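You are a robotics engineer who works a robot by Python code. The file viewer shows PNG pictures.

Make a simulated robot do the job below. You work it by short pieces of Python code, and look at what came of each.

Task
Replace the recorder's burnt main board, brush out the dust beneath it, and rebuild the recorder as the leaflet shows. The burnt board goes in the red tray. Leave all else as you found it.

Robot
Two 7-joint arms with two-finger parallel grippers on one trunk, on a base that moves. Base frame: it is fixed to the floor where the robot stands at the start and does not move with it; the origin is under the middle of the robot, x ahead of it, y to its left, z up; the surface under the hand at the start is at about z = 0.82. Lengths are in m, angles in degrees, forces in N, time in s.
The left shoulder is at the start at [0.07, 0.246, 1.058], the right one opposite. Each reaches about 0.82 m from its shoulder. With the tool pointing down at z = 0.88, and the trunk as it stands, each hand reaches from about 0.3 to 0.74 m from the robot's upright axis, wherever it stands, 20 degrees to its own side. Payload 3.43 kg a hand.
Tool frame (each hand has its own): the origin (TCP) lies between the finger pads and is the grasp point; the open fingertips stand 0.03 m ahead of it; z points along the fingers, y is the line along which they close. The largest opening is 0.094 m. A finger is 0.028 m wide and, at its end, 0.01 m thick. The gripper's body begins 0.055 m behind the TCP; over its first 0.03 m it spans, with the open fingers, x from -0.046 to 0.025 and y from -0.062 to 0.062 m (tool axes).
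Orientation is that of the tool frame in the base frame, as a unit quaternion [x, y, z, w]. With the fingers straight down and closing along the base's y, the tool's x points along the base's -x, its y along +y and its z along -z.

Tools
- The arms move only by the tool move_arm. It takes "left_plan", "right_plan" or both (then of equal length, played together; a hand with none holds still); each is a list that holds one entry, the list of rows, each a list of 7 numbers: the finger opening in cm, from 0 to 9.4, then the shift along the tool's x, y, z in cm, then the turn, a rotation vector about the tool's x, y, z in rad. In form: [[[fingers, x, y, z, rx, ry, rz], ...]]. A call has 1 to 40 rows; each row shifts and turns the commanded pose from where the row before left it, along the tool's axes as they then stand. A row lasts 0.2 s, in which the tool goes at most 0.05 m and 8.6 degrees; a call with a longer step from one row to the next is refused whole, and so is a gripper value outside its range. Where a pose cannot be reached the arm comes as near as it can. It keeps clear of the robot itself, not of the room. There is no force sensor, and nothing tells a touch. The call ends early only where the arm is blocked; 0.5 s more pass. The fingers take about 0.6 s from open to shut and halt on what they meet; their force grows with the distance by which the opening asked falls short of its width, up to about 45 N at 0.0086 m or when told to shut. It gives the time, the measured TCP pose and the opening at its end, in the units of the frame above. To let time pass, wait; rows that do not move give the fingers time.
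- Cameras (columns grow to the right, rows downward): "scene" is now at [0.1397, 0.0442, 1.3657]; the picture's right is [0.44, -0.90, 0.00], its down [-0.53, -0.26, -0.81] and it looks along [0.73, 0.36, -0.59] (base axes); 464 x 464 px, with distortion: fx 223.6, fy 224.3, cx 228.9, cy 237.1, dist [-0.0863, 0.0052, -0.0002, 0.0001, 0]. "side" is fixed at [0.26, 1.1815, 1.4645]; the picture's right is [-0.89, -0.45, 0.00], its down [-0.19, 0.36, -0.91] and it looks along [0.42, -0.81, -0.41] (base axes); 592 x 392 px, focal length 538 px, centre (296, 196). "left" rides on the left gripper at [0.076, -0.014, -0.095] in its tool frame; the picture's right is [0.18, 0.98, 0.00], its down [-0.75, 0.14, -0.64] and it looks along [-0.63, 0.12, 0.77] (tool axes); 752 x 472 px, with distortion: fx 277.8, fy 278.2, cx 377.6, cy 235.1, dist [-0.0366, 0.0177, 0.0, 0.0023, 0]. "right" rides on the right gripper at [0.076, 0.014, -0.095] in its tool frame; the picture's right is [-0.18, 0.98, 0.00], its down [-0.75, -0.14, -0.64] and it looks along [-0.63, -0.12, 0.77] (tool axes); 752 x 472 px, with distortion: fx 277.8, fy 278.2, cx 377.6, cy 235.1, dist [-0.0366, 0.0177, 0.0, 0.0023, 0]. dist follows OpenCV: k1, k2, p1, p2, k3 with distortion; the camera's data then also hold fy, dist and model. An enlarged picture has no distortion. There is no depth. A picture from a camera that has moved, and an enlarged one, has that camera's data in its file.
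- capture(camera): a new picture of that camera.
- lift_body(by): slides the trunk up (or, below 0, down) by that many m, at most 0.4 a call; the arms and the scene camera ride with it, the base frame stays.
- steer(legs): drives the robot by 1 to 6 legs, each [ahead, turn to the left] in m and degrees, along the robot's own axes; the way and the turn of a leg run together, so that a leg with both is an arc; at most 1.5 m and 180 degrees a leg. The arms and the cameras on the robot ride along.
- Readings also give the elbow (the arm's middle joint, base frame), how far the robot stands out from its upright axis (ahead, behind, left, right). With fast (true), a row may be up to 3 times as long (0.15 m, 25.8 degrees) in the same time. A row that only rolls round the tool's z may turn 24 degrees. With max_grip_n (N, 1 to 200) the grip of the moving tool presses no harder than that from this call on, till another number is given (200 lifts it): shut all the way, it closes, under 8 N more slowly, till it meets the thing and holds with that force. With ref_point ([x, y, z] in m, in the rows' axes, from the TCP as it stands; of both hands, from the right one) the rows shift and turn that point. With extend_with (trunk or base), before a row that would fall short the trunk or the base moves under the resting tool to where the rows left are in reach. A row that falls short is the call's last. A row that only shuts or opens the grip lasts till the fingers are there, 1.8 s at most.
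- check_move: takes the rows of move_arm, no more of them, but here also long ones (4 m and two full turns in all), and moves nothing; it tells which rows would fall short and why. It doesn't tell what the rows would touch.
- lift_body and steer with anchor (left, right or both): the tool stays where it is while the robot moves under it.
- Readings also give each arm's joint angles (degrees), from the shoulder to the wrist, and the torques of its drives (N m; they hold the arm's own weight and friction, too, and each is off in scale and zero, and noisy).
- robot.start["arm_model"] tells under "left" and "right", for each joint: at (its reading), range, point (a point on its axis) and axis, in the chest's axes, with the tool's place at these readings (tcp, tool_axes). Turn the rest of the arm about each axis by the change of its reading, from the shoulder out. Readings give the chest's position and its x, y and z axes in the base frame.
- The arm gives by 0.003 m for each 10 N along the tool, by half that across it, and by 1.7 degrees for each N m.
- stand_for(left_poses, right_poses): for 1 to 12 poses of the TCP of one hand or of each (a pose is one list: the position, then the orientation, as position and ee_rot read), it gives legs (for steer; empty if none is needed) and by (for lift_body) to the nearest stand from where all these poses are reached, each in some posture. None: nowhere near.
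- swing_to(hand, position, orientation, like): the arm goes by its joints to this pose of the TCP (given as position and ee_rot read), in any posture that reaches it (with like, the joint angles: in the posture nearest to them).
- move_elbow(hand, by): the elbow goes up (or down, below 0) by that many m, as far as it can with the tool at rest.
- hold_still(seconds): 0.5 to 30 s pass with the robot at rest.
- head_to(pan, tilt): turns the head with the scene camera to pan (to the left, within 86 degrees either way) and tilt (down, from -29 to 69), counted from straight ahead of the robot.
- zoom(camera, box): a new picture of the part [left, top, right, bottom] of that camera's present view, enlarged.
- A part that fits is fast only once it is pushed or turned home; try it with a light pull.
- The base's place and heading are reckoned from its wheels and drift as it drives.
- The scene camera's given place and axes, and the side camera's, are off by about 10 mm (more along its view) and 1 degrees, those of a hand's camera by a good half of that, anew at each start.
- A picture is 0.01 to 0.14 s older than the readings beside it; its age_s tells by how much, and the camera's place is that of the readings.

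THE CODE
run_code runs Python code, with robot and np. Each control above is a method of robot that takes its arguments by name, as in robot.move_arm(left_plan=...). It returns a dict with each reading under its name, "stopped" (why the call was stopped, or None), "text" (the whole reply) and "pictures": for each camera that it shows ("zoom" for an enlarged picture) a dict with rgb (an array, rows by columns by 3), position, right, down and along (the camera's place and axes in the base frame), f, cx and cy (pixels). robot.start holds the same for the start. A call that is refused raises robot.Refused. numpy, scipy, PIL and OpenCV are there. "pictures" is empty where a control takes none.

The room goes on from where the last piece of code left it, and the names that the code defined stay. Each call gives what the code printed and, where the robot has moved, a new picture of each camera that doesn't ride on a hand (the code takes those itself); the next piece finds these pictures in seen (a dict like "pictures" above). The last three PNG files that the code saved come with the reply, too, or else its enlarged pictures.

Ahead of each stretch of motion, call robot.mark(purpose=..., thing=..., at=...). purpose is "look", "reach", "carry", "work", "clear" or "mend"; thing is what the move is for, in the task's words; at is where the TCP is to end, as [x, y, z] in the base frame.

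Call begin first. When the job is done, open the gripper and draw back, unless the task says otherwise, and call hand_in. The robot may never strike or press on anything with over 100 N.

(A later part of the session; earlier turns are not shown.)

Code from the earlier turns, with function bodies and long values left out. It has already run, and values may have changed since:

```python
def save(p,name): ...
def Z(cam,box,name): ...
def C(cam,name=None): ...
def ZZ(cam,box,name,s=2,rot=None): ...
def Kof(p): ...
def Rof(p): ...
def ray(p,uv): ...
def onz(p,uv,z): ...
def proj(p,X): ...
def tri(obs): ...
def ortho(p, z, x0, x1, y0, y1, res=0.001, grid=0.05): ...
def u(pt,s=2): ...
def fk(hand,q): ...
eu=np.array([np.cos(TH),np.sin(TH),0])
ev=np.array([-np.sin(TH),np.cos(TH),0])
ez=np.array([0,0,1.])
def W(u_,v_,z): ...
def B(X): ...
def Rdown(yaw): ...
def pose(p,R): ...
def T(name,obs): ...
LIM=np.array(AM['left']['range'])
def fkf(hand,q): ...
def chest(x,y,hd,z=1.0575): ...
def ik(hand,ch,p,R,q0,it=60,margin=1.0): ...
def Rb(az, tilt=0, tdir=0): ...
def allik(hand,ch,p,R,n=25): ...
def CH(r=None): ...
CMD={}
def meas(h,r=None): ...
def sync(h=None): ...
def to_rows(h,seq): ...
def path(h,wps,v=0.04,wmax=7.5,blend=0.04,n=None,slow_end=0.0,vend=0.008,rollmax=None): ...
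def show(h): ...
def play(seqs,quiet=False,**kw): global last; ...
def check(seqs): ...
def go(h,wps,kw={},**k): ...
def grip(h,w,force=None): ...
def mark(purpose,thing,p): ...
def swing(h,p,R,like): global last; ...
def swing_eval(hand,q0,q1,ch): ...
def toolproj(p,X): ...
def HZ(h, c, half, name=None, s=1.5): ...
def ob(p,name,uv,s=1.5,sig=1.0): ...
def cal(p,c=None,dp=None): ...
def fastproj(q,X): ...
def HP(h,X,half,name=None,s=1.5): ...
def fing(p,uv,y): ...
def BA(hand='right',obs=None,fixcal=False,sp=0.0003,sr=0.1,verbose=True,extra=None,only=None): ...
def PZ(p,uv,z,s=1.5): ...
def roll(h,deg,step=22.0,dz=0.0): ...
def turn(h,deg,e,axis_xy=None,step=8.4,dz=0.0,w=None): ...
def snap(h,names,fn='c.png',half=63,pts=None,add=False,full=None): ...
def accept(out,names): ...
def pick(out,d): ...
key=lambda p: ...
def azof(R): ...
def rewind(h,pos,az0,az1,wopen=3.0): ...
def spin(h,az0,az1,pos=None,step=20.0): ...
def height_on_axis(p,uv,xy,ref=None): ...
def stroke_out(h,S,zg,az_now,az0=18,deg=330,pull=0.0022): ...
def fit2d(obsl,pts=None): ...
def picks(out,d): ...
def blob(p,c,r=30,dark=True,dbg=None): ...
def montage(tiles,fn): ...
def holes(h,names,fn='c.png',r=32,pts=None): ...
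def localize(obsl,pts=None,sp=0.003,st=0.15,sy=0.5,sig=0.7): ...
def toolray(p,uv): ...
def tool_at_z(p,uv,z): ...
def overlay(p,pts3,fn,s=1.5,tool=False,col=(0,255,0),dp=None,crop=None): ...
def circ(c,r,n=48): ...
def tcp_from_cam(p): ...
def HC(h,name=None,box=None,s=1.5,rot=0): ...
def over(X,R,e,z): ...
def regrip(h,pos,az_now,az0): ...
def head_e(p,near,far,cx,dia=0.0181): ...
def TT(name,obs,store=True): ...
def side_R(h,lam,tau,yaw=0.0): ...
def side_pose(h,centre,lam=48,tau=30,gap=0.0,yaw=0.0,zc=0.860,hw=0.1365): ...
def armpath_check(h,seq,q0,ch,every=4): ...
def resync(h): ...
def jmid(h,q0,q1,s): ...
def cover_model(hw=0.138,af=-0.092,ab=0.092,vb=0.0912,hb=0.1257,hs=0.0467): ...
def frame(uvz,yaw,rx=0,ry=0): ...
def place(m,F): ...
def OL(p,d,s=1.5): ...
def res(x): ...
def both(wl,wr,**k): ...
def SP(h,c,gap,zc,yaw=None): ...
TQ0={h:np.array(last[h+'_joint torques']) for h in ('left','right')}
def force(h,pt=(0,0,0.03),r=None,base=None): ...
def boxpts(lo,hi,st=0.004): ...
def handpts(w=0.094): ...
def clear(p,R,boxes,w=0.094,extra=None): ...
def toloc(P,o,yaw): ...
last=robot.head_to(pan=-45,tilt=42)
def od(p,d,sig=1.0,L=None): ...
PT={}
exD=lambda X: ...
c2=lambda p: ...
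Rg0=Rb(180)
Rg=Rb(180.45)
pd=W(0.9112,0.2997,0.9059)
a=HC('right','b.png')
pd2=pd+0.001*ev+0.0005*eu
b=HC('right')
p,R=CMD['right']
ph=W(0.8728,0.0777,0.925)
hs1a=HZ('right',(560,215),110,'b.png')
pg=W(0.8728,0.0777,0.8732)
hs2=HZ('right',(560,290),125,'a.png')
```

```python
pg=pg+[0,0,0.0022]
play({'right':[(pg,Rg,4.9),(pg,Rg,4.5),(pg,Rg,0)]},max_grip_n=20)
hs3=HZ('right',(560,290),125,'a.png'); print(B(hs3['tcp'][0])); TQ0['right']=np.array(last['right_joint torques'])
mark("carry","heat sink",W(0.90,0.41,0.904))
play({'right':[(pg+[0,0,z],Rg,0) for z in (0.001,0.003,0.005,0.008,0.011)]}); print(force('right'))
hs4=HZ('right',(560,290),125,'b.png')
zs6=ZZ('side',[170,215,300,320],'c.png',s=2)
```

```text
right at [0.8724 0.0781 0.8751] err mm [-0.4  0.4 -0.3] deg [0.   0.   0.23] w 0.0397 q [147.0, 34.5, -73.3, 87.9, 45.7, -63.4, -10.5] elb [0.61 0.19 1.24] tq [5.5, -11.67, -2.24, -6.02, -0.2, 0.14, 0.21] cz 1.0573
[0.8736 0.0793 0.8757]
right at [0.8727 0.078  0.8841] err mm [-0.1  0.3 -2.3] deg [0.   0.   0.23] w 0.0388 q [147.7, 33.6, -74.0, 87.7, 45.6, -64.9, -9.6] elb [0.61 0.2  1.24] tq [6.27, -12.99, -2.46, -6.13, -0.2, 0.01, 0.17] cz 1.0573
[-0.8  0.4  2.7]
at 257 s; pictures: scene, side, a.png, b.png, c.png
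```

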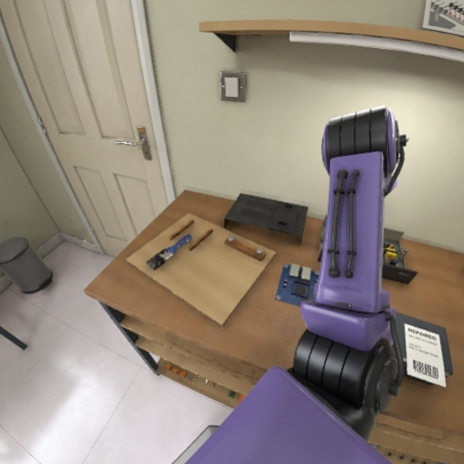

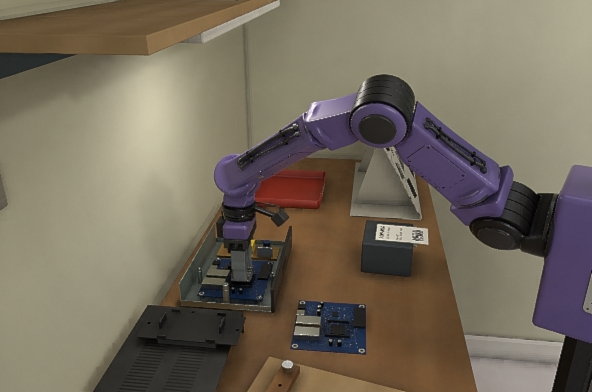

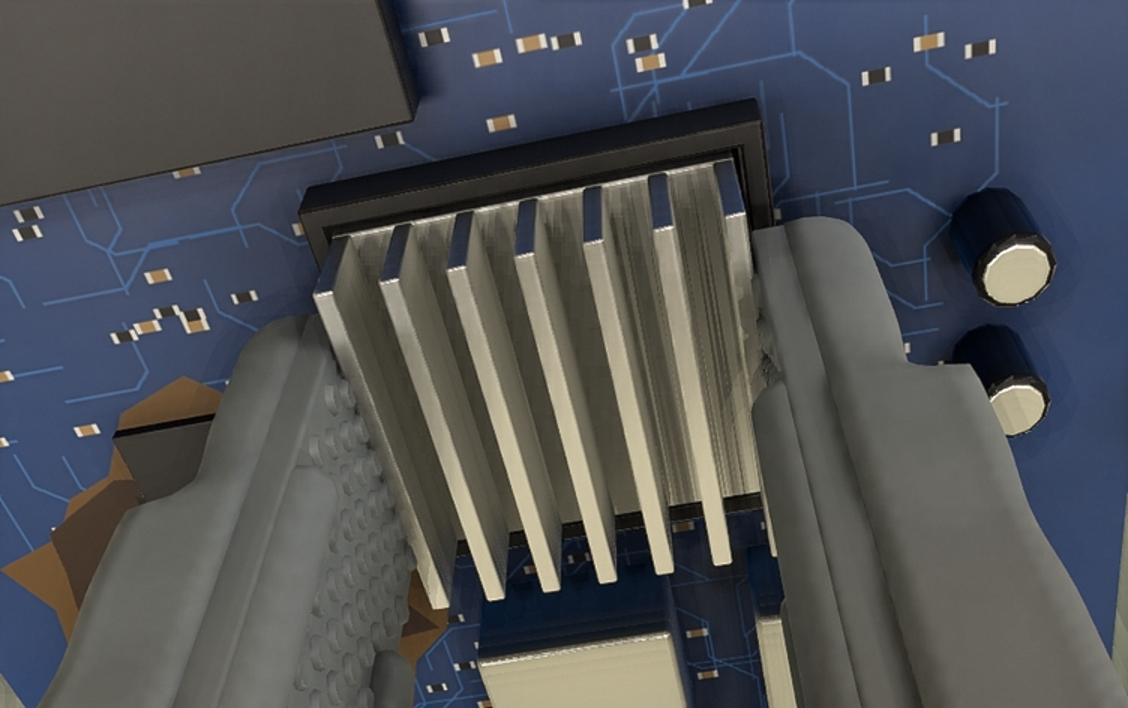

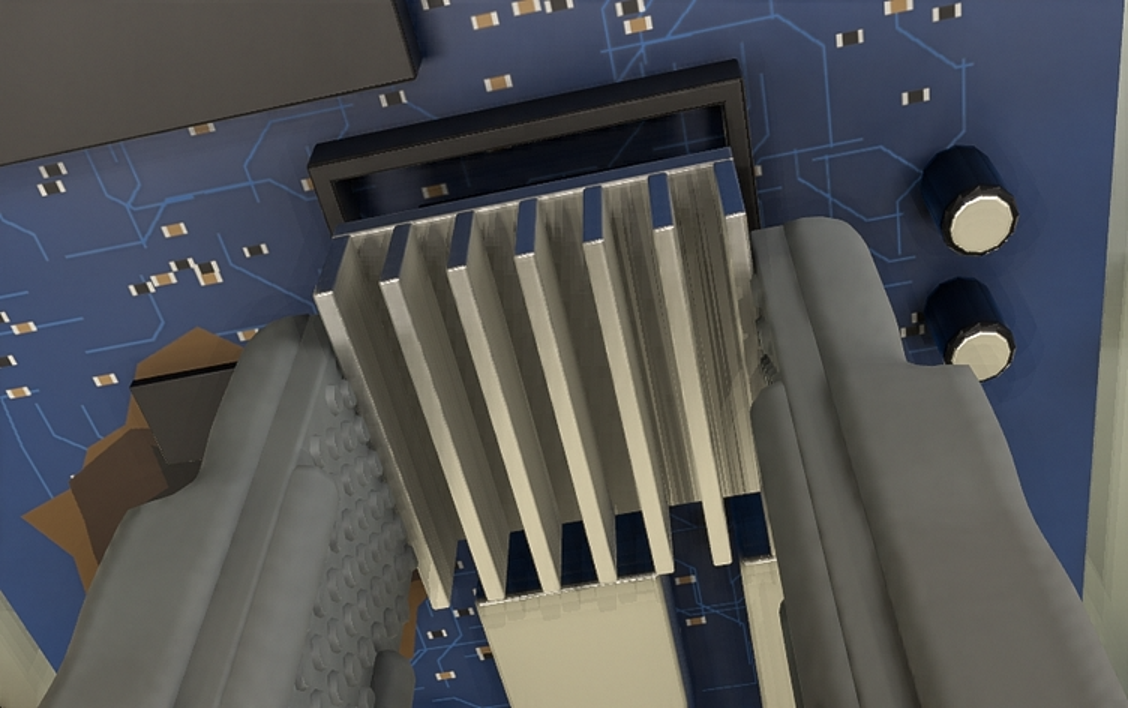

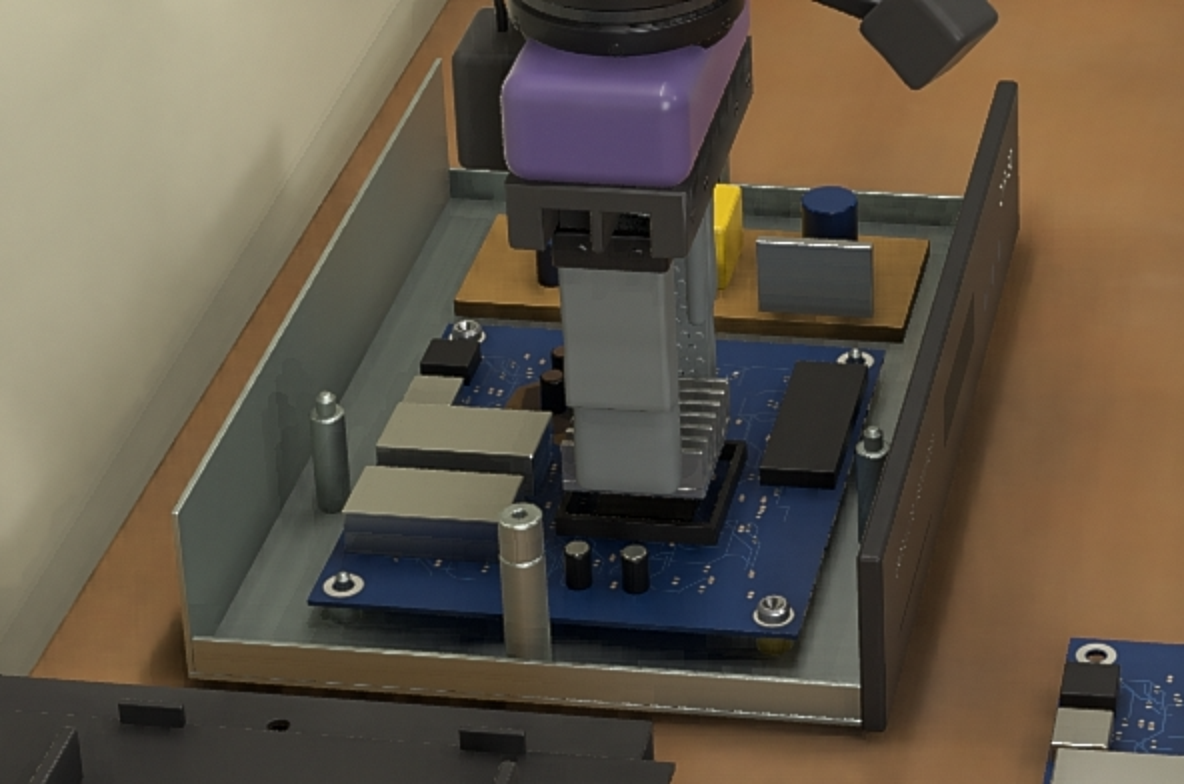

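```python
resync('right'); p,R=CMD['right']
pd=W(0.885,0.41,0.9067)
go('right',[(W(0.873,0.085,0.955),R,0),(pd+[0,0,0.048],Rg0,0),(pd+[0,0,0.003],Rg0,0)],v=0.04,slow_end=0.008,vend=0.006,blend=0.025)
TQ0['right']=np.array(last['right_joint torques']); a=HC('right'); z=(a['tcp'][0][2]+last['right_position'][2])/2; print(z)
dz=0.9067-z-0.001; p,R=CMD['right']
play({'right':[(p+[0,0,dz*k],R,0) for k in (0.4,0.75,1)]}); print(force('right'))
b=HC('right','a.png'); print(B(b['tcp'][0]))
ZZ('side',[110,290,230,380],'b.png',s=1.6);
```

```text
right at [0.8858 0.4102 0.91  ] err mm [0.8 0.2 0.3] deg [0.25 0.07 0.09] w 0.0388 q [124.8, 15.7, -47.6, 63.9, 56.3, -81.7, 34.7] elb [0.58 0.33 1.2 ] tq [15.0, -5.33, -2.64, -5.9, -0.24, 0.17, 0.12] cz 1.0583
0.9100007631006207
right at [0.8866 0.4082 0.9065] err mm [ 1.6 -1.8  1.1] deg [ 0.23 -0.04  0.09] w 0.0388 q [124.5, 15.7, -47.5, 64.3, 56.2, -81.0, 34.2] elb [0.58 0.33 1.2 ] tq [14.53, -4.78, -2.49, -6.64, -0.17, 0.23, 0.19] cz 1.0583
[ 0.4  0.4 -0.2]
[0.8861 0.4088 0.907 ]
at 261 s; pictures: scene, side, a.png, b.png
```

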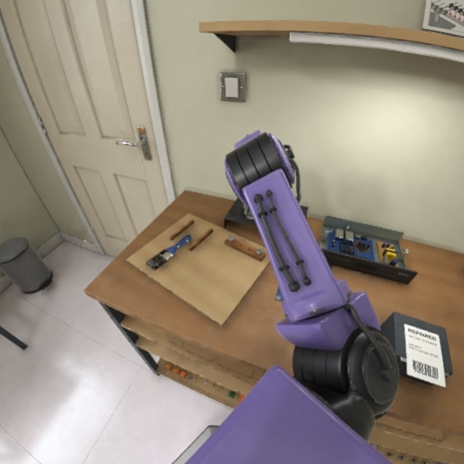

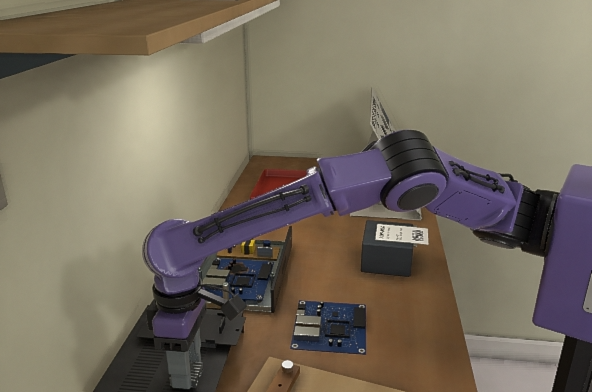

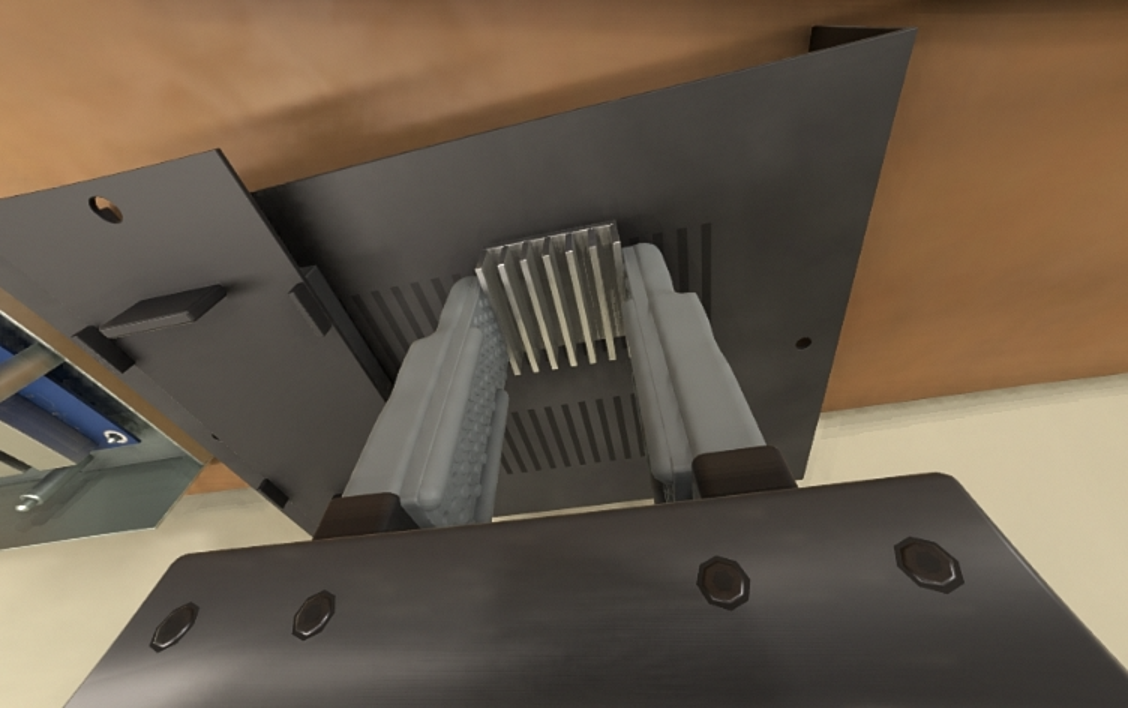

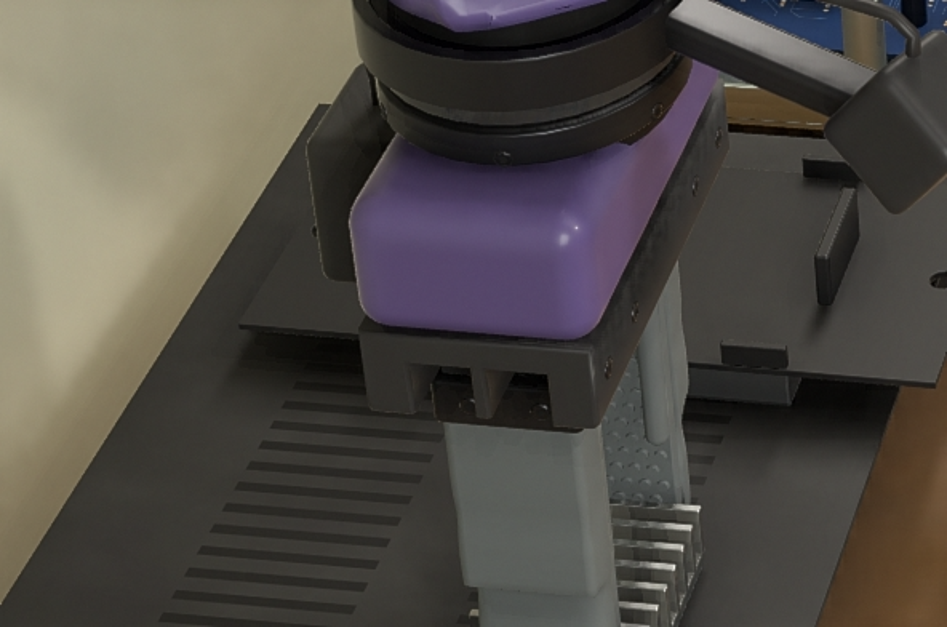

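```python
p,R=CMD['right']
play({'right':[(p+[0,0,-0.0012],R,0),(p+[0,0,-0.0012],R,5.2)]},quiet=True)
hsP=HZ('right',(560,290),125,'a.png')
mark("clear","heat sink",p+[0,0,0.10])
last=robot.lift_body(by=0.10); print(last['stopped'],last['chest position'])
resync('left'); resync('right'); show('left'); show('right')
ch=CH()
def Rhor(az):
    z=np.cos(np.radians(az))*eu+np.sin(np.radians(az))*ev; x=-ez; return np.stack([x,np.cross(z,x),z],1)
HO=W(0.56,0.46,1.03)
for az in (0,20,35):
    RL=Rhor(az); pL=HO-0.019*RL[:,2]
    sol=[s for s in allik('left',ch,pL,RL,30) if s[0][1]<90]
    print(az)
    for q,P in sorted(sol,key=lambda s:(np.sign(s[0][5]),-s[1][3][2]))[::3]: print('   ',q.round(0),B(P[3]).round(2))
```

```text
None [0.0593, 0.2278, 1.1557]
left at [0.1036 0.8348 1.0239] err mm [-0.2 -0.2  0.7] deg [-0.    0.05 -0.  ] w 0.0275 q [117.4, 46.1, 59.4, 82.7, -39.6, -99.2, -111.3] elb [-0.15  0.62  1.24] tq [16.13, -2.12, 7.76, -2.23, 0.11, -0.06, 0.09] cz 1.1557
right at [0.8872 0.4086 1.0053] err mm [-0.1 -0.8 -0.3] deg [0.04 0.03 0.03] w 0.0518 q [124.1, 15.8, -47.7, 63.9, 56.8, -81.3, 34.8] elb [0.58 0.33 1.29] tq [15.61, -4.82, -3.41, -6.25, -0.23, 0.02, 0.25] cz 1.1557
0
    [ 74.   6.  82. 101. 163. -38. 111.] [0.05 0.61 1.07]
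    [  24.   -6.  122.  101. -154.  -32.    9.] [0.04 0.45 0.9 ]
    [117. -14.  51. 101. -44.  62. -41.] [0.13 0.55 1.26]
    [ 78.   5.  79. 101. -38.  40. -84.] [0.06 0.61 1.09]
20
    [ 104.  -15.   62.  101. -163.  -81.  149.] [0.14 0.56 1.21]
    [ 80.  -5.  76. 101. -39.  75. -99.] [0.1  0.59 1.1 ]
35
    [  99.  -22.   66.   95. -146. -100.  149.] [0.17 0.54 1.19]
    [ 99. -22.  66.  95. -27. 100. -92.] [0.17 0.54 1.19]
    [ 99. -22.  66.  95. -27. 100. -92.] [0.17 0.54 1.19]
    [   7.  -22.  114.   95.  -73.   51. -146.] [0.08 0.34 0.9 ]
at 264 s; pictures: scene, side, a.png
```

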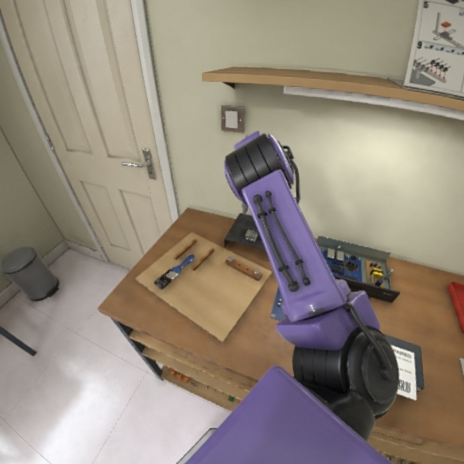

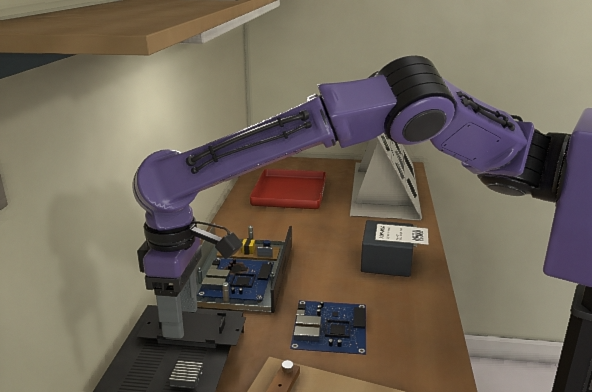

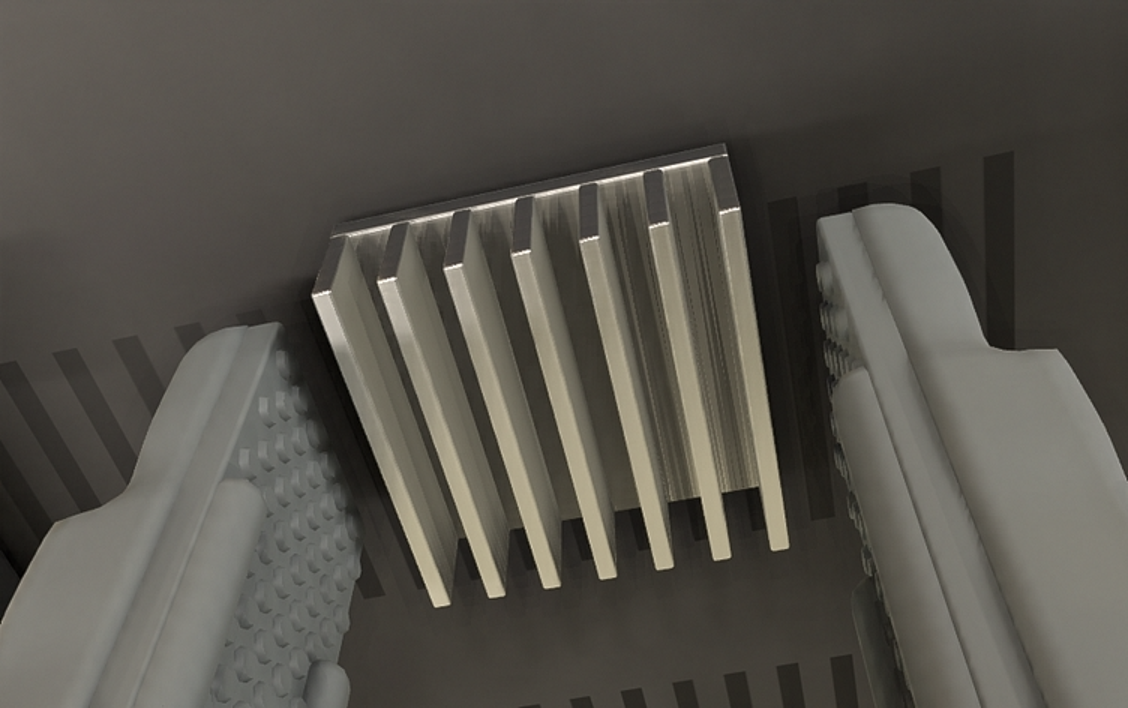

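```python
pL0=HC('left','a.png')
ZZ('side',[0,0,592,392],'b.png',s=2)
ZZ('scene',[0,0,464,464],'c.png',s=2)
```

```text
at 264 s; pictures: a.png, b.png, c.png
```

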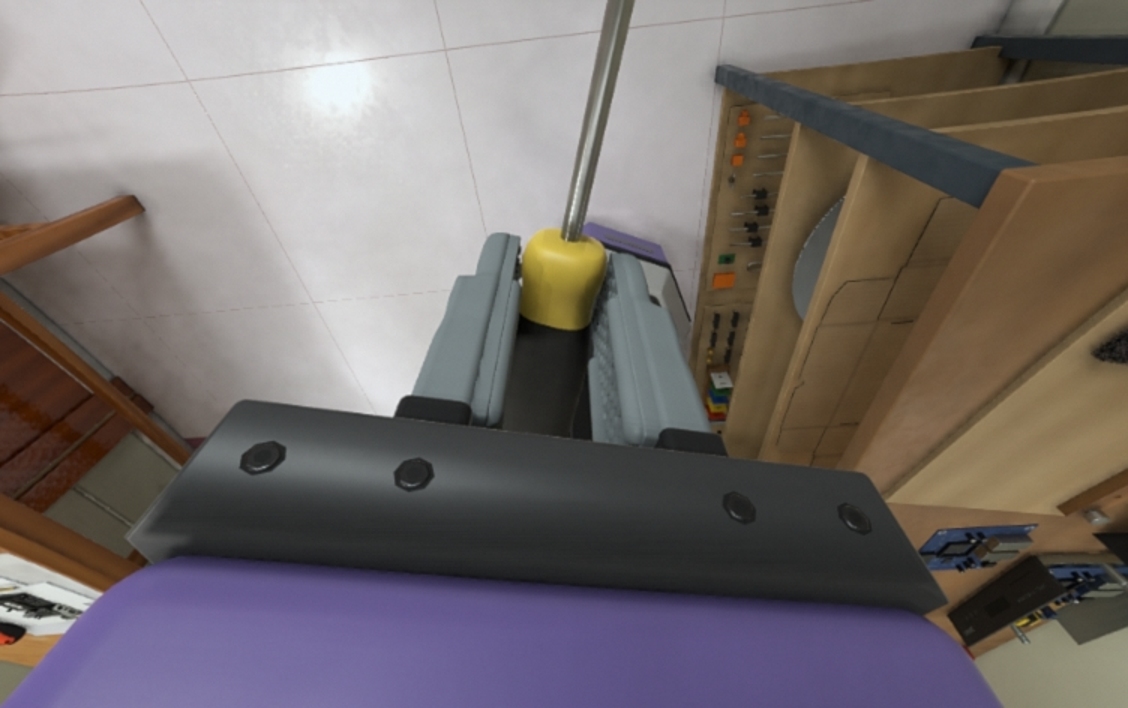

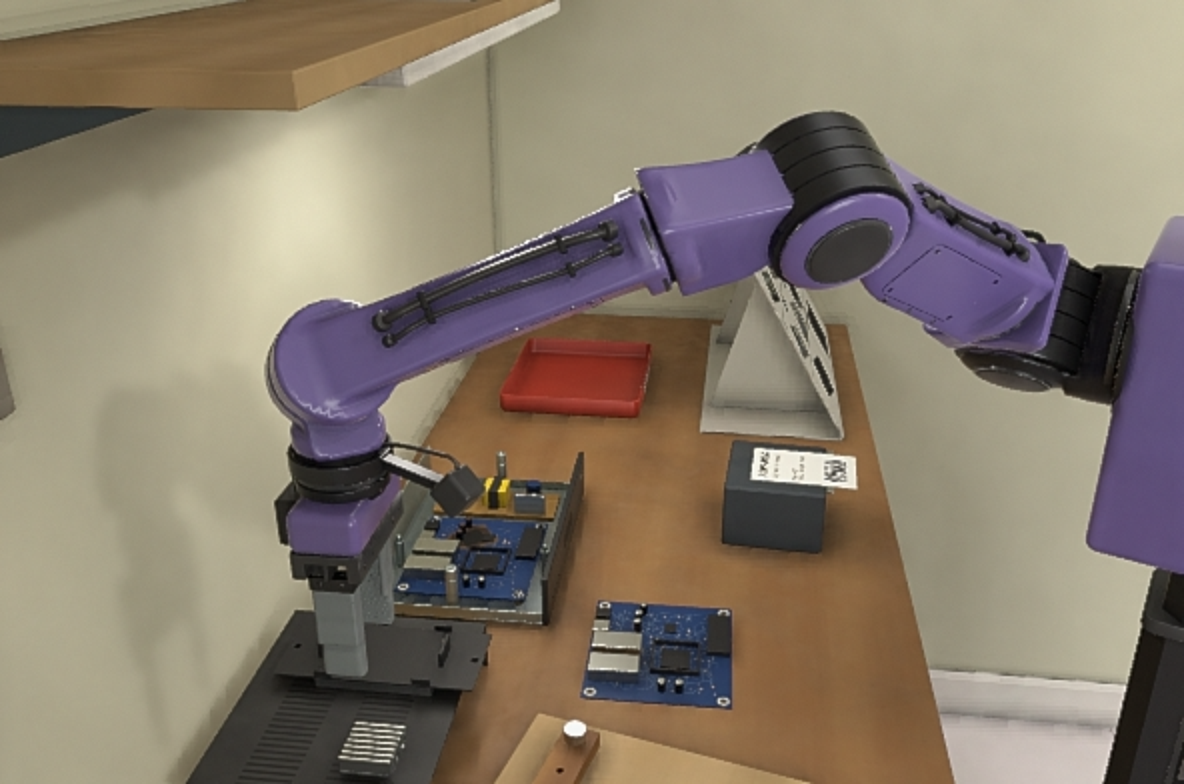

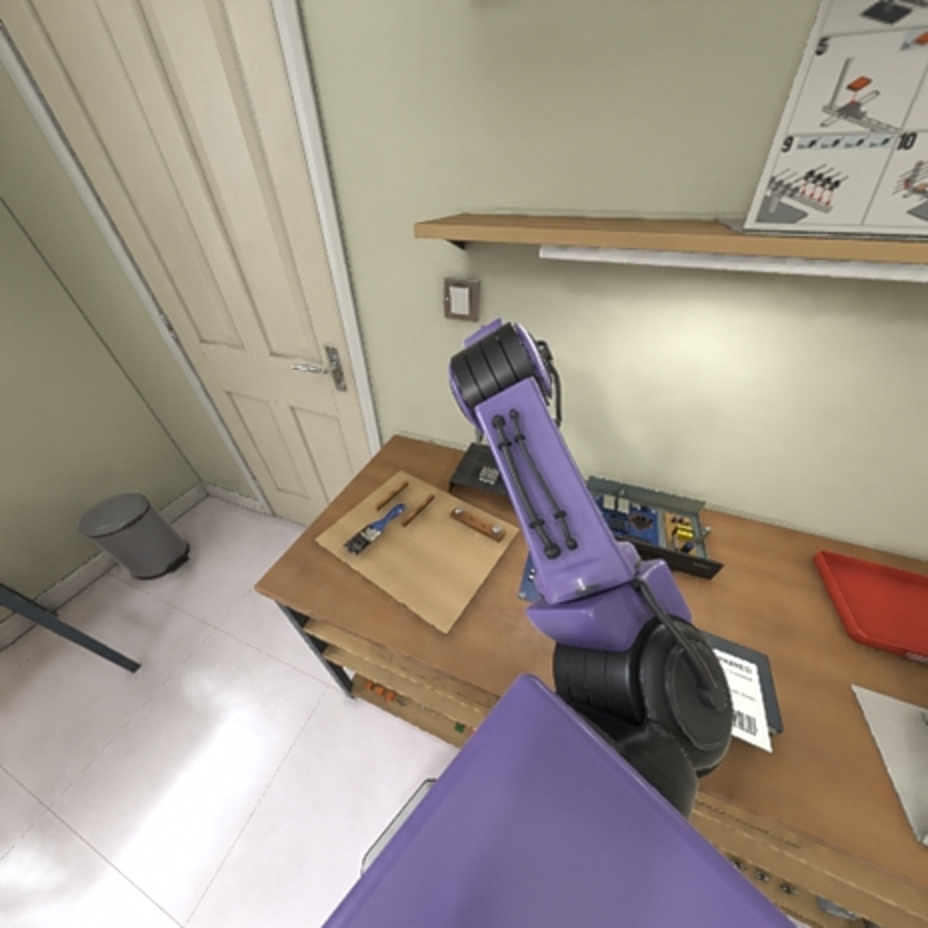

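```python
print(LIM)
print({k:B(v).round(4) for k,v in PT.items()})
```

```text
[[ -66.  170.]
 [ -23.  147.]
 [-147.  147.]
 [   2.  144.]
 [-164.  164.]
 [-164.  164.]
 [-172.  172.]]
{'lFR': array([0.8533, 0.0491, 0.8711]), 'lFL': array([0.8527, 0.1053, 0.871 ]), 'lBL': array([0.9216, 0.1058, 0.8725]), 'lBR': array([0.9231, 0.0499, 0.8712]), 'dFR': array([0.8385, 0.0425, 0.8709]), 'dFL': array([0.8377, 0.1118, 0.8714]), 'dBL': array([0.9363, 0.1128, 0.8726]), 'dBR': array([0.938 , 0.0431, 0.871 ]), 'bpF': array([0.8089, 0.0769, 0.8619]), 'bpB': array([0.9671, 0.0784, 0.8605]), 'sFL': array([0.8272, 0.1312, 0.8381]), 'rFL': array([0.827 , 0.1311, 0.8356]), 'rFR': array([ 0.8285, -0.0029,  0.8356]), 'rBL': array([0.947 , 0.1321, 0.8356]), 'sBR': array([ 0.9479, -0.0015,  0.8387]), 'mFL': array([0.8193, 0.1393, 0.8336]), 'mFR': array([ 0.8205, -0.0105,  0.8349]), 'mBR': array([ 0.9564, -0.0097,  0.8351]), 'kBL': array([0.9722, 0.1162, 0.8594]), 'pl1': array([ 0.8292, -0.0382,  0.8566]), 'pl2': array([ 0.8291, -0.0346,  0.8572]), 'pl3': array([ 0.8644, -0.0343,  0.8572]), 'bigcap': array([ 0.8469, -0.0621,  0.8577]), 'cap1': array([ 0.9291, -0.0738,  0.8425]), 'tr1': array([ 0.8849, -0.0399,  0.856 ]), 'tr2': array([ 0.8968, -0.0404,  0.8557]), 'kBR': array([0.9737, 0.0409, 0.8585]), 'postR': array([ 0.8924, -0.0967,  0.8769]), 'psFR': array([ 0.8195, -0.086 ,  0.8321]), 'stF_R': array([0.835 , 0.064 , 0.8729]), 'stF_L': array([0.835 , 0.0909, 0.8709])}
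at 264 s; pictures: none, as the robot has not moved
```

```python
ch=CH(); qL=np.array(last['left_joint angles']); qR=np.array(last['right_joint angles'])
for HOuv in [(0.50,0.52),(0.52,0.48),(0.50,0.58)]:
  for az in (-20,0,20,40):
    R=Rhor(az); HO=W(*HOuv,1.03); p=HO-0.019*R[:,2]
    sols=allik('left',ch,p,R,n=30); res=[]
    for q,P in sols:
        ev_=swing_eval('left',qL,q,ch); res.append((np.abs(q-qL).max(),np.linalg.norm(q-qL),q,ev_,B(P[3])))
    res.sort(key=lambda r:r[1])
    for r in res[:2]:
        print(HOuv,az,round(r[1]),r[2].round(0),np.round(r[3],3),r[4].round(2))
```

```text
(0.5, 0.52) -20 118 [ 63.  22.  98.  99. -29. -12. -79.] [0.073 0.097 0.065 0.482] [-0.03  0.62  1.03]
(0.5, 0.52) -20 119 [  70.   22.   91.   99.    8.  -11. -112.] [0.047 0.089 0.041 0.482] [-0.03  0.63  1.06]
(0.5, 0.52) 0 145 [  63.   21.   93.  110.  -27.   25. -102.] [0.07  0.122 0.06  0.481] [-0.03  0.62  1.03]
(0.5, 0.52) 0 153 [ 88.  18.  71. 110. -48.  38. -66.] [0.078 0.102 0.051 0.481] [-0.    0.64  1.13]
(0.5, 0.52) 20 181 [ 84.  10.  73. 113. -40.  71. -93.] [0.078 0.14  0.04  0.491] [0.03 0.63 1.12]
(0.5, 0.52) 20 182 [  44.   12.  103.  113.  -39.   54. -127.] [0.088 0.18  0.077 0.493] [-0.    0.56  0.95]
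(0.5, 0.52) 40 212 [  17.   -8.  114.  107.  -68.   63. -145.] [0.131 0.266 0.124 0.525] [0.04 0.42 0.89]
(0.5, 0.52) 40 212 [  63.    1.   86.  107.  -56.   96. -123.] [0.101 0.187 0.055 0.517] [0.07 0.58 1.02]
(0.52, 0.48) -20 122 [  67.   17.   92.  100.   -8.   -4. -102.] [0.064 0.097 0.054 0.502] [-0.    0.62  1.05]
(0.52, 0.48) -20 126 [ 64.  17.  95. 100. -44.  -5. -69.] [0.09  0.105 0.077 0.502] [-0.01  0.62  1.03]
(0.52, 0.48) 0 152 [  63.   15.   91.  109.  -29.   32. -104.] [0.079 0.128 0.064 0.501] [0.   0.61 1.03]
(0.52, 0.48) 0 153 [ 77.  14.  79. 109. -39.  38. -84.] [0.082 0.115 0.057 0.501] [0.02 0.63 1.09]
(0.52, 0.48) 20 185 [  62.    6.   87.  110.  -44.   68. -114.] [0.095 0.161 0.065 0.511] [0.04 0.59 1.02]
(0.52, 0.48) 20 185 [  72.    5.   81.  110.  -43.   72. -106.] [0.092 0.154 0.053 0.512] [0.06 0.61 1.06]
(0.52, 0.48) 40 221 [  90.  -13.   70.  102.  -40.  110. -106.] [0.119 0.196 0.019 0.546] [0.14 0.57 1.14]
(0.52, 0.48) 40 221 [  92.  -14.   69.  102.  -38.  111. -104.] [0.12  0.197 0.016 0.547] [0.14 0.57 1.16]
(0.5, 0.58) -20 110 [ 64.  22. 101.  90. -19. -23. -83.] [0.056 0.085 0.051 0.482] [-0.03  0.62  1.04]
(0.5, 0.58) -20 200 [ 127.  -22.   16.   90.  142.  -87. -125.] [0.105 0.15  0.012 0.482] [0.14 0.52 1.29]
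(0.5, 0.58) 0 160 [  51.   21.  109.  103.   18.   14. -150.] [0.039 0.143 0.035 0.481] [-0.04  0.59  0.99]
(0.5, 0.58) 0 168 [105.  14.  55. 103. -64.  43. -35.] [0.078 0.089 0.039 0.481] [0.01 0.63 1.21]
(0.5, 0.58) 20 175 [  41.   14.  112.  109.  -29.   42. -132.] [0.069 0.181 0.063 0.492] [-0.02  0.56  0.95]
(0.5, 0.58) 20 184 [110.   3.  52. 109. -37.  70. -61.] [0.06  0.124 0.017 0.489] [0.06 0.61 1.24]
(0.5, 0.58) 40 201 [  80.    5.   77.  105.  -43.   91. -106.] [0.073 0.164 0.031 0.508] [0.06 0.62 1.1 ]
(0.5, 0.58) 40 205 [105.  -5.  59. 105. -28.  95. -84.] [0.075 0.171 0.01  0.515] [0.1  0.59 1.21]
at 264 s; pictures: none, as the robot has not moved
```

```python
for HOuv,az in [((0.52,0.48),-60),((0.52,0.46),-75),((0.52,0.46),-90),((0.52,0.50),-45)]:
    R=Rhor(az); HO=W(*HOuv,1.03); p=HO-0.019*R[:,2]
    sq=path('left',[(p,R,0)])
    print(HOuv,az,len(sq)); q=armpath_check('left',sq,qL,ch,every=6)
    print(check({'left':sq})[:400])
```

```text
(0.52, 0.48) -60 17
0 [0.11  0.83  1.023] [ 118.   45.   59.   83.  -38. -100. -110.] 0.0001 [-0.15  0.62  1.24]
6 [0.263 0.702 1.026] [ 110.   26.   62.   72.    2. -106.  -89.] 0.0 [-0.05  0.64  1.23]
12 [0.439 0.556 1.029] [ 92.   7.  72.  62.  24. -89. -81.] 0.0 [0.05 0.63 1.16]
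16 [0.51  0.496 1.03 ] [ 83.  -3.  77.  56.  30. -79. -84.] 0.0001 [0.1  0.6  1.11]
every row is in reach
(0.52, 0.46) -75 17
0 [0.11  0.83  1.023] [ 118.   45.   59.   83.  -38. -100. -110.] 0.0 [-0.15  0.62  1.25]
6 [0.265 0.695 1.026] [ 110.   22.   61.   69.    5. -113.  -88.] 0.0 [-0.03  0.64  1.24]
12 [0.442 0.542 1.029] [  91.   -4.   70.   46.   35. -112.  -72.] 0.0 [0.1  0.6  1.15]
16 [0.515 0.478 1.03 ] [  80.  -21.   75.   26.   43. -113.  -66.] 0.0001 [0.16 0.53 1.1 ]
every row is in reach
(0.52, 0.46) -90 17
0 [0.11  0.83  1.023] [ 118.   45.   59.   83.  -38. -100. -110.] 0.0 [-0.15  0.62  1.25]
6 [0.267 0.695 1.026] [ 110.   17.   60.   64.    9. -121.  -88.] 0.0 [-0.    0.63  1.24]
12 [0.446 0.542 1.029] [  82.  -22.   90.   15.   42. -157.  -40.] 0.0071 [0.17 0.53 1.12]
13 [0.476 0.517 1.029] [  80.  -22.   90.   19.   35. -143.  -48.] 0.0186 [0.17 0.53 1.11]
14 [0.499 0.497 1.03 ] [  78.  -22.   90.   22.   32. -133.  -53.] 0.0284 [0.17 0.53 1.1 ]
15 [0.514 0.484 1.03 ] [  75.  -22.   96.   24.   25. -127.  -53.] 0.0352 [0.17 0.53 1.1 ]
16 [0.52  0.479 1.03 ] [  75.  -22.   97.   25.   23. -125.  -54.] 0.0383 [0.17 0.53 1.1 ]
left hand would fall short: row 13, 14, 15, 16, 17 (row 13: joint 2, 6 at its end (1 is at the shoulder); short by 0.02 m and 3.0 degrees; no clear posture reaches the last pose from here; it does with the base 0.2 m ahead and 0.0 to the left; it does with the tool turned by [0.0, 0.0, 30.0] degrees about the base axes; with extend_with the robot looks for a place from which the rows are in reach)
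(0.52, 0.5) -45 17
0 [0.11  0.83  1.023] [ 118.   45.   59.   83.  -38. -100. -110.] 0.0001 [-0.15  0.62  1.24]
6 [0.262 0.709 1.026] [109.  30.  64.  75.  -2. -99. -89.] 0.0 [-0.07  0.64  1.23]
12 [0.434 0.571 1.029] [ 92.  17.  74.  75.  16. -69. -86.] 0.0 [0.01 0.64 1.16]
16 [0.507 0.513 1.03 ] [ 81.   8.  81.  73.  21. -53. -94.] 0.0 [0.05 0.62 1.11]
every row is in reach
at 264 s; pictures: scene, side
```

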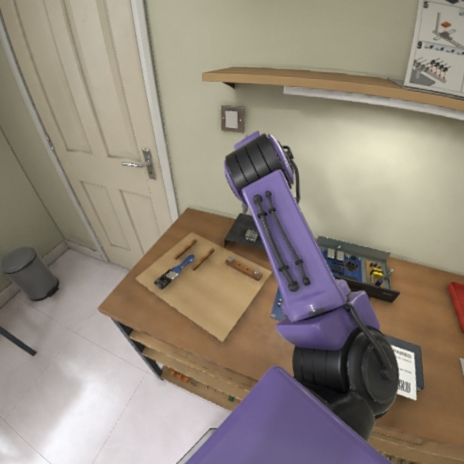

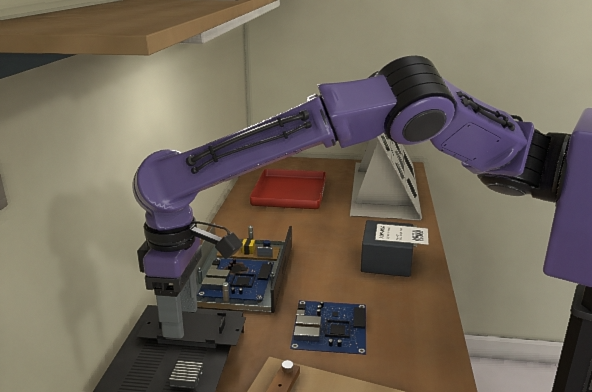

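```python
HO=W(0.54,0.48,1.0); RL_HO=Rhor(-45); pL_HO=HO-0.019*RL_HO[:,2]
RR_HO=Rb(225)
wl=[(pL_HO,RL_HO,0)]
wr=[(W(0.70,0.45,1.13),Rb(205),5.2),(HO+np.array([0,0,0.16]),RR_HO,5.2)]
sq=both(wl,wr)
print(len(sq['left']))
qa=armpath_check('left',sq['left'],qL,ch,every=6); qb=armpath_check('right',sq['right'],qR,ch,every=4)
print(check(sq)[:600])
for (pl,Rl,_),(pr,Rr,_) in list(zip(sq['left'],sq['right']))[::2]:
    print(B(pl).round(2),B(pr).round(2), B(pl+Rl@np.array([0.118,0,0.019])).round(2))
```

```text
17
0 [0.11  0.83  1.023] [ 118.   45.   59.   83.  -38. -100. -110.] 0.0001 [-0.15  0.62  1.24]
6 [0.27  0.701 1.014] [108.  29.  64.  76.  -4. -97. -89.] 0.0 [-0.06  0.64  1.23]
12 [0.451 0.555 1.004] [ 88.  13.  75.  73.  13. -66. -88.] 0.0 [0.02 0.64 1.14]
16 [0.527 0.493 1.   ] [ 76.   3.  82.  68.  18. -52. -95.] 0.0 [0.07 0.61 1.08]
0 [0.883 0.41  1.008] [125.  15. -48.  65.  57. -81.  34.] 0.0001 [0.57 0.33 1.3 ]
4 [0.812 0.426 1.055] [136.   2. -47.  82.  55. -80.  26.] 0.0 [0.51 0.34 1.35]
8 [0.713 0.447 1.12 ] [150. -13. -42.  96.  54. -84.  21.] 0.0 [0.41 0.32 1.39]
12 [0.599 0.469 1.149] [167. -22. -26. 107.  52. -86.  21.] 0.0 [0.34 0.28 1.42]
13 [0.575 0.474 1.154] [169. -22. -22. 107.  51. -88.  23.] 0.0062 [0.33 0.27 1.42]
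14 [0.556 0.477 1.157] [169. -22. -20. 106.  52. -90.  24.] 0.0149 [0.33 0.27 1.42]
15 [0.545 0.479 1.159] [169. -22. -19. 105.  53. -92.  25.] 0.0201 [0.33 0.27 1.42]
16 [0.54 0.48 1.16] [169. -22. -18. 104.  53. -93.  25.] 0.0223 [0.33 0.27 1.42]
every row is in reach
[0.11 0.83 1.02] [0.88 0.41 1.01] [0.14 0.94 1.  ]
[0.15 0.8  1.02] [0.86 0.42 1.03] [0.17 0.91 0.98]
[0.21 0.75 1.02] [0.81 0.43 1.06] [0.22 0.85 0.96]
[0.27 0.7  1.01] [0.76 0.44 1.09] [0.28 0.79 0.93]
[0.33 0.65 1.01] [0.71 0.45 1.12] [0.33 0.72 0.91]
[0.39 0.6  1.01] [0.66 0.46 1.14] [0.39 0.65 0.9 ]
[0.45 0.55 1.  ] [0.6  0.47 1.15] [0.46 0.57 0.89]
[0.51 0.51 1.  ] [0.56 0.48 1.16] [0.52 0.51 0.88]
[0.53 0.49 1.  ] [0.54 0.48 1.16] [0.54 0.48 0.88]
at 264 s; pictures: scene, side
```

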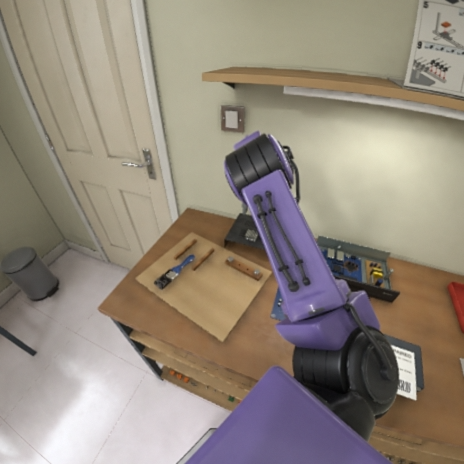

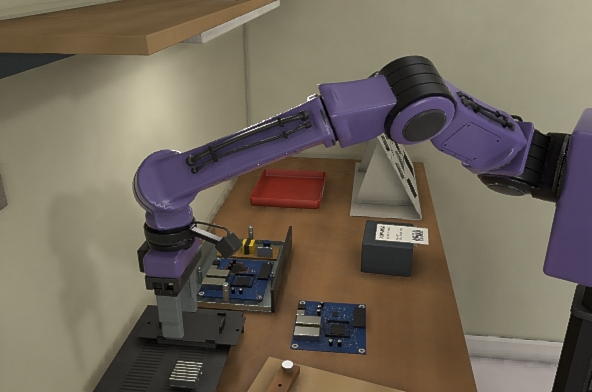

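```python
HO=W(0.56,0.51,0.99); AZL=-40; RL_HO=Rhor(AZL); pL_HO=HO-0.019*RL_HO[:,2]
RR_HO=Rb(AZL+270)
wl=[(pL_HO,RL_HO,0)]
wr=[(W(0.70,0.47,1.135),Rb(210),5.2),(HO+np.array([0,0,0.148]),RR_HO,5.2)]
sq=both(wl,wr)
qa=armpath_check('left',sq['left'],qL,ch,every=8); qb=armpath_check('right',sq['right'],qR,ch,every=8)
t=check(sq); print(t[:300])
for (pl,Rl,_),(pr,Rr,_) in list(zip(sq['left'],sq['right']))[-6:]:
    print(B(pl+Rl@np.array([-0.095,0,0.019])).round(3),B(pr+Rr@np.array([0,0,0.03])).round(3), B(pl+Rl@np.array([0.118,0,0.019])).round(3))
if 'every row' in t:
    mark('reach','screwdriver (hand it from the left hand to the right)',HO+np.array([0,0,0.06]))
    play(sq)
    pR1=HC('right','a.png'); pL1=HC('left','b.png')
    print(last['right_joint angles'],last['left_joint angles'])
```

```text
0 [0.11  0.831 1.023] [ 117.   45.   59.   83.  -38. -100. -110.] 0.0001 [-0.15  0.62  1.24]
8 [0.325 0.679 1.007] [102.  25.  67.  72.   1. -90. -87.] 0.0 [-0.04  0.64  1.2 ]
16 [0.54  0.526 0.99 ] [ 75.   1.  82.  62.  17. -53. -95.] 0.0 [0.07 0.6  1.08]
17 [0.545 0.522 0.99 ] [ 74.   0.  83.  61.  17. -52. -96.] 0.0001 [0.08 0.6  1.07]
0 [0.884 0.41  1.008] [125.  15. -48.  65.  57. -82.  34.] 0.0001 [0.57 0.33 1.3 ]
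8 [0.736 0.458 1.11 ] [146.  -9. -42.  90.  54. -84.  21.] 0.0 [0.44 0.33 1.38]
16 [0.564 0.509 1.138] [166. -22. -18. 104.  51. -84.  17.] 0.0 [0.33 0.28 1.41]
17 [0.56  0.51  1.138] [167. -22. -17. 105.  50. -84.  17.] 0.0 [0.33 0.28 1.41]
every row is in reach
[0.461 0.546 1.08 ] [0.636 0.488 1.106] [0.446 0.624 0.882]
[0.491 0.535 1.083] [0.61  0.496 1.107] [0.478 0.591 0.877]
[0.519 0.525 1.084] [0.589 0.502 1.107] [0.511 0.558 0.874]
[0.541 0.517 1.085] [0.574 0.506 1.108] [0.537 0.532 0.873]
[0.555 0.512 1.085] [0.564 0.509 1.108] [0.553 0.516 0.872]
[0.56  0.51  1.085] [0.56  0.51  1.108] [0.56  0.51  0.872]
left at [0.5463 0.5233 0.9918] err mm [0.8 1.1 1.8] deg [ 0.18 -0.01 -0.17] w 0.0275 q [74.8, -0.2, 82.0, 60.3, 19.0, -52.4, -96.7] elb [0.08 0.6  1.08] tq [15.99, -1.79, 7.63, 1.95, 0.81, -0.04, 0.0] cz 1.1558
right at [0.5592 0.5084 1.1369] err mm [-0.8 -1.6 -1.1] deg [-0.13 -0.39  0.32] w 0.0518 q [169.1, -13.8, -10.8, 105.0, 39.0, -79.7, 23.3] elb [0.36 0.25 1.43] tq [10.38, 1.36, -1.33, -7.21, -0.17, 0.12, 0.28] cz 1.1558
[169.1, -13.8, -10.8, 105.0, 39.0, -79.7, 23.3] [74.8, -0.2, 82.0, 60.3, 19.0, -52.4, -96.7]
at 268 s; pictures: scene, side, a.png, b.png
```

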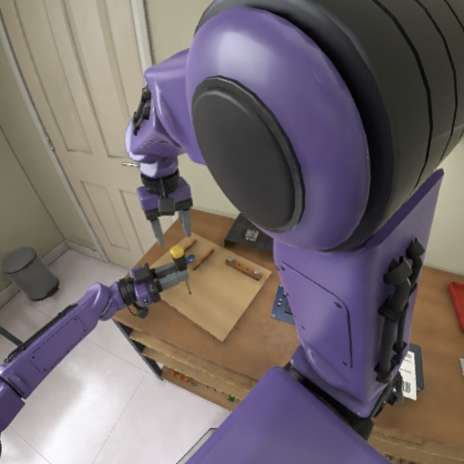

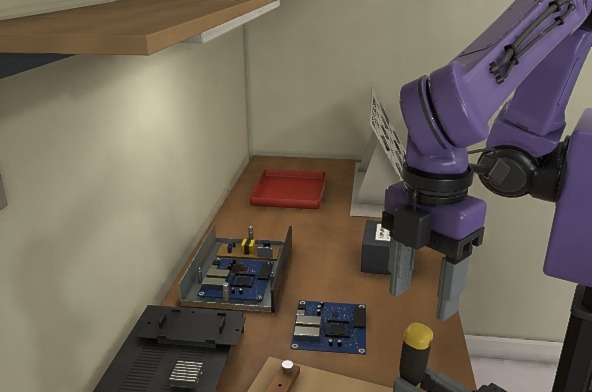

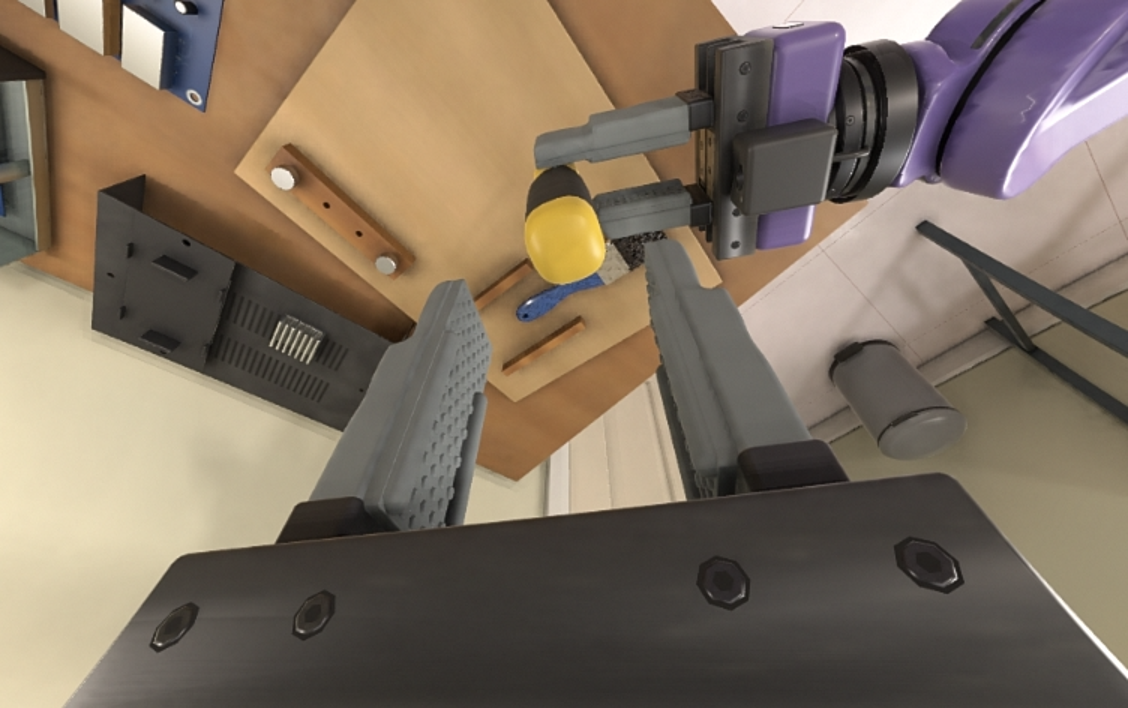

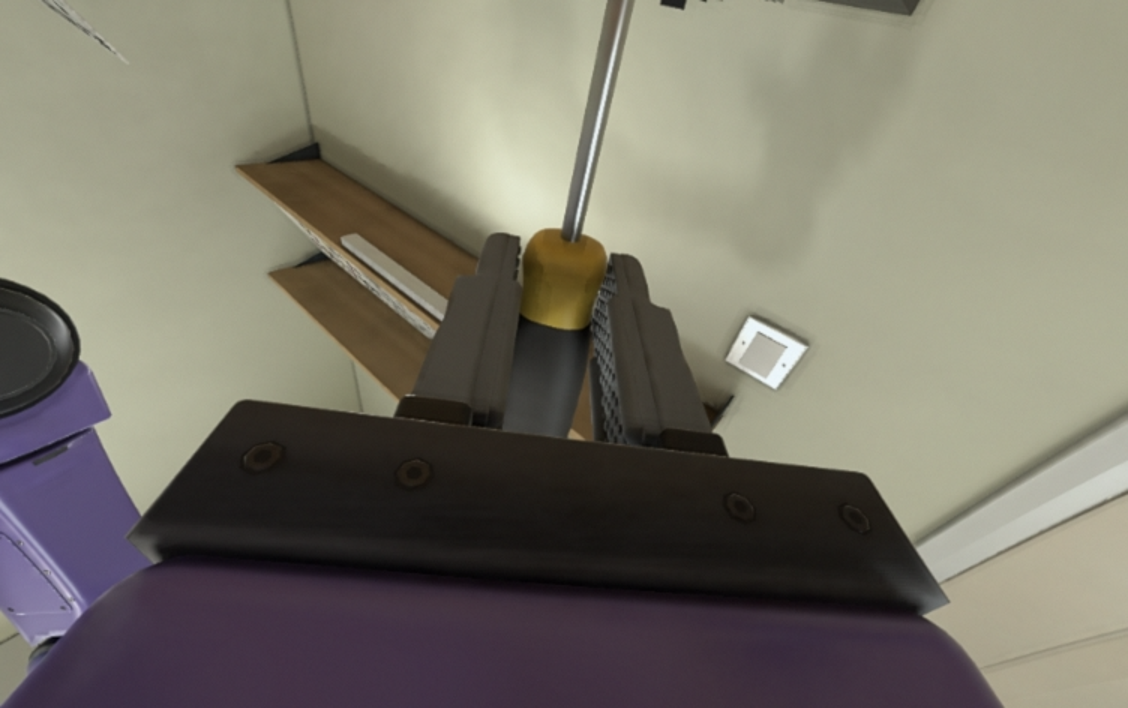

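```python
pR2=HZ('right',(565,200),100,'a.png')
pS2=ZZ('scene',[140,225,220,305],'b.png',s=2)
pD2=ZZ('side',[370,292,470,392],'c.png',s=2)
print(pS2['rgb'].shape,pD2['rgb'].shape)
```

```text
(464, 464, 3) (392, 592, 3)
at 268 s; pictures: a.png, b.png, c.png
```

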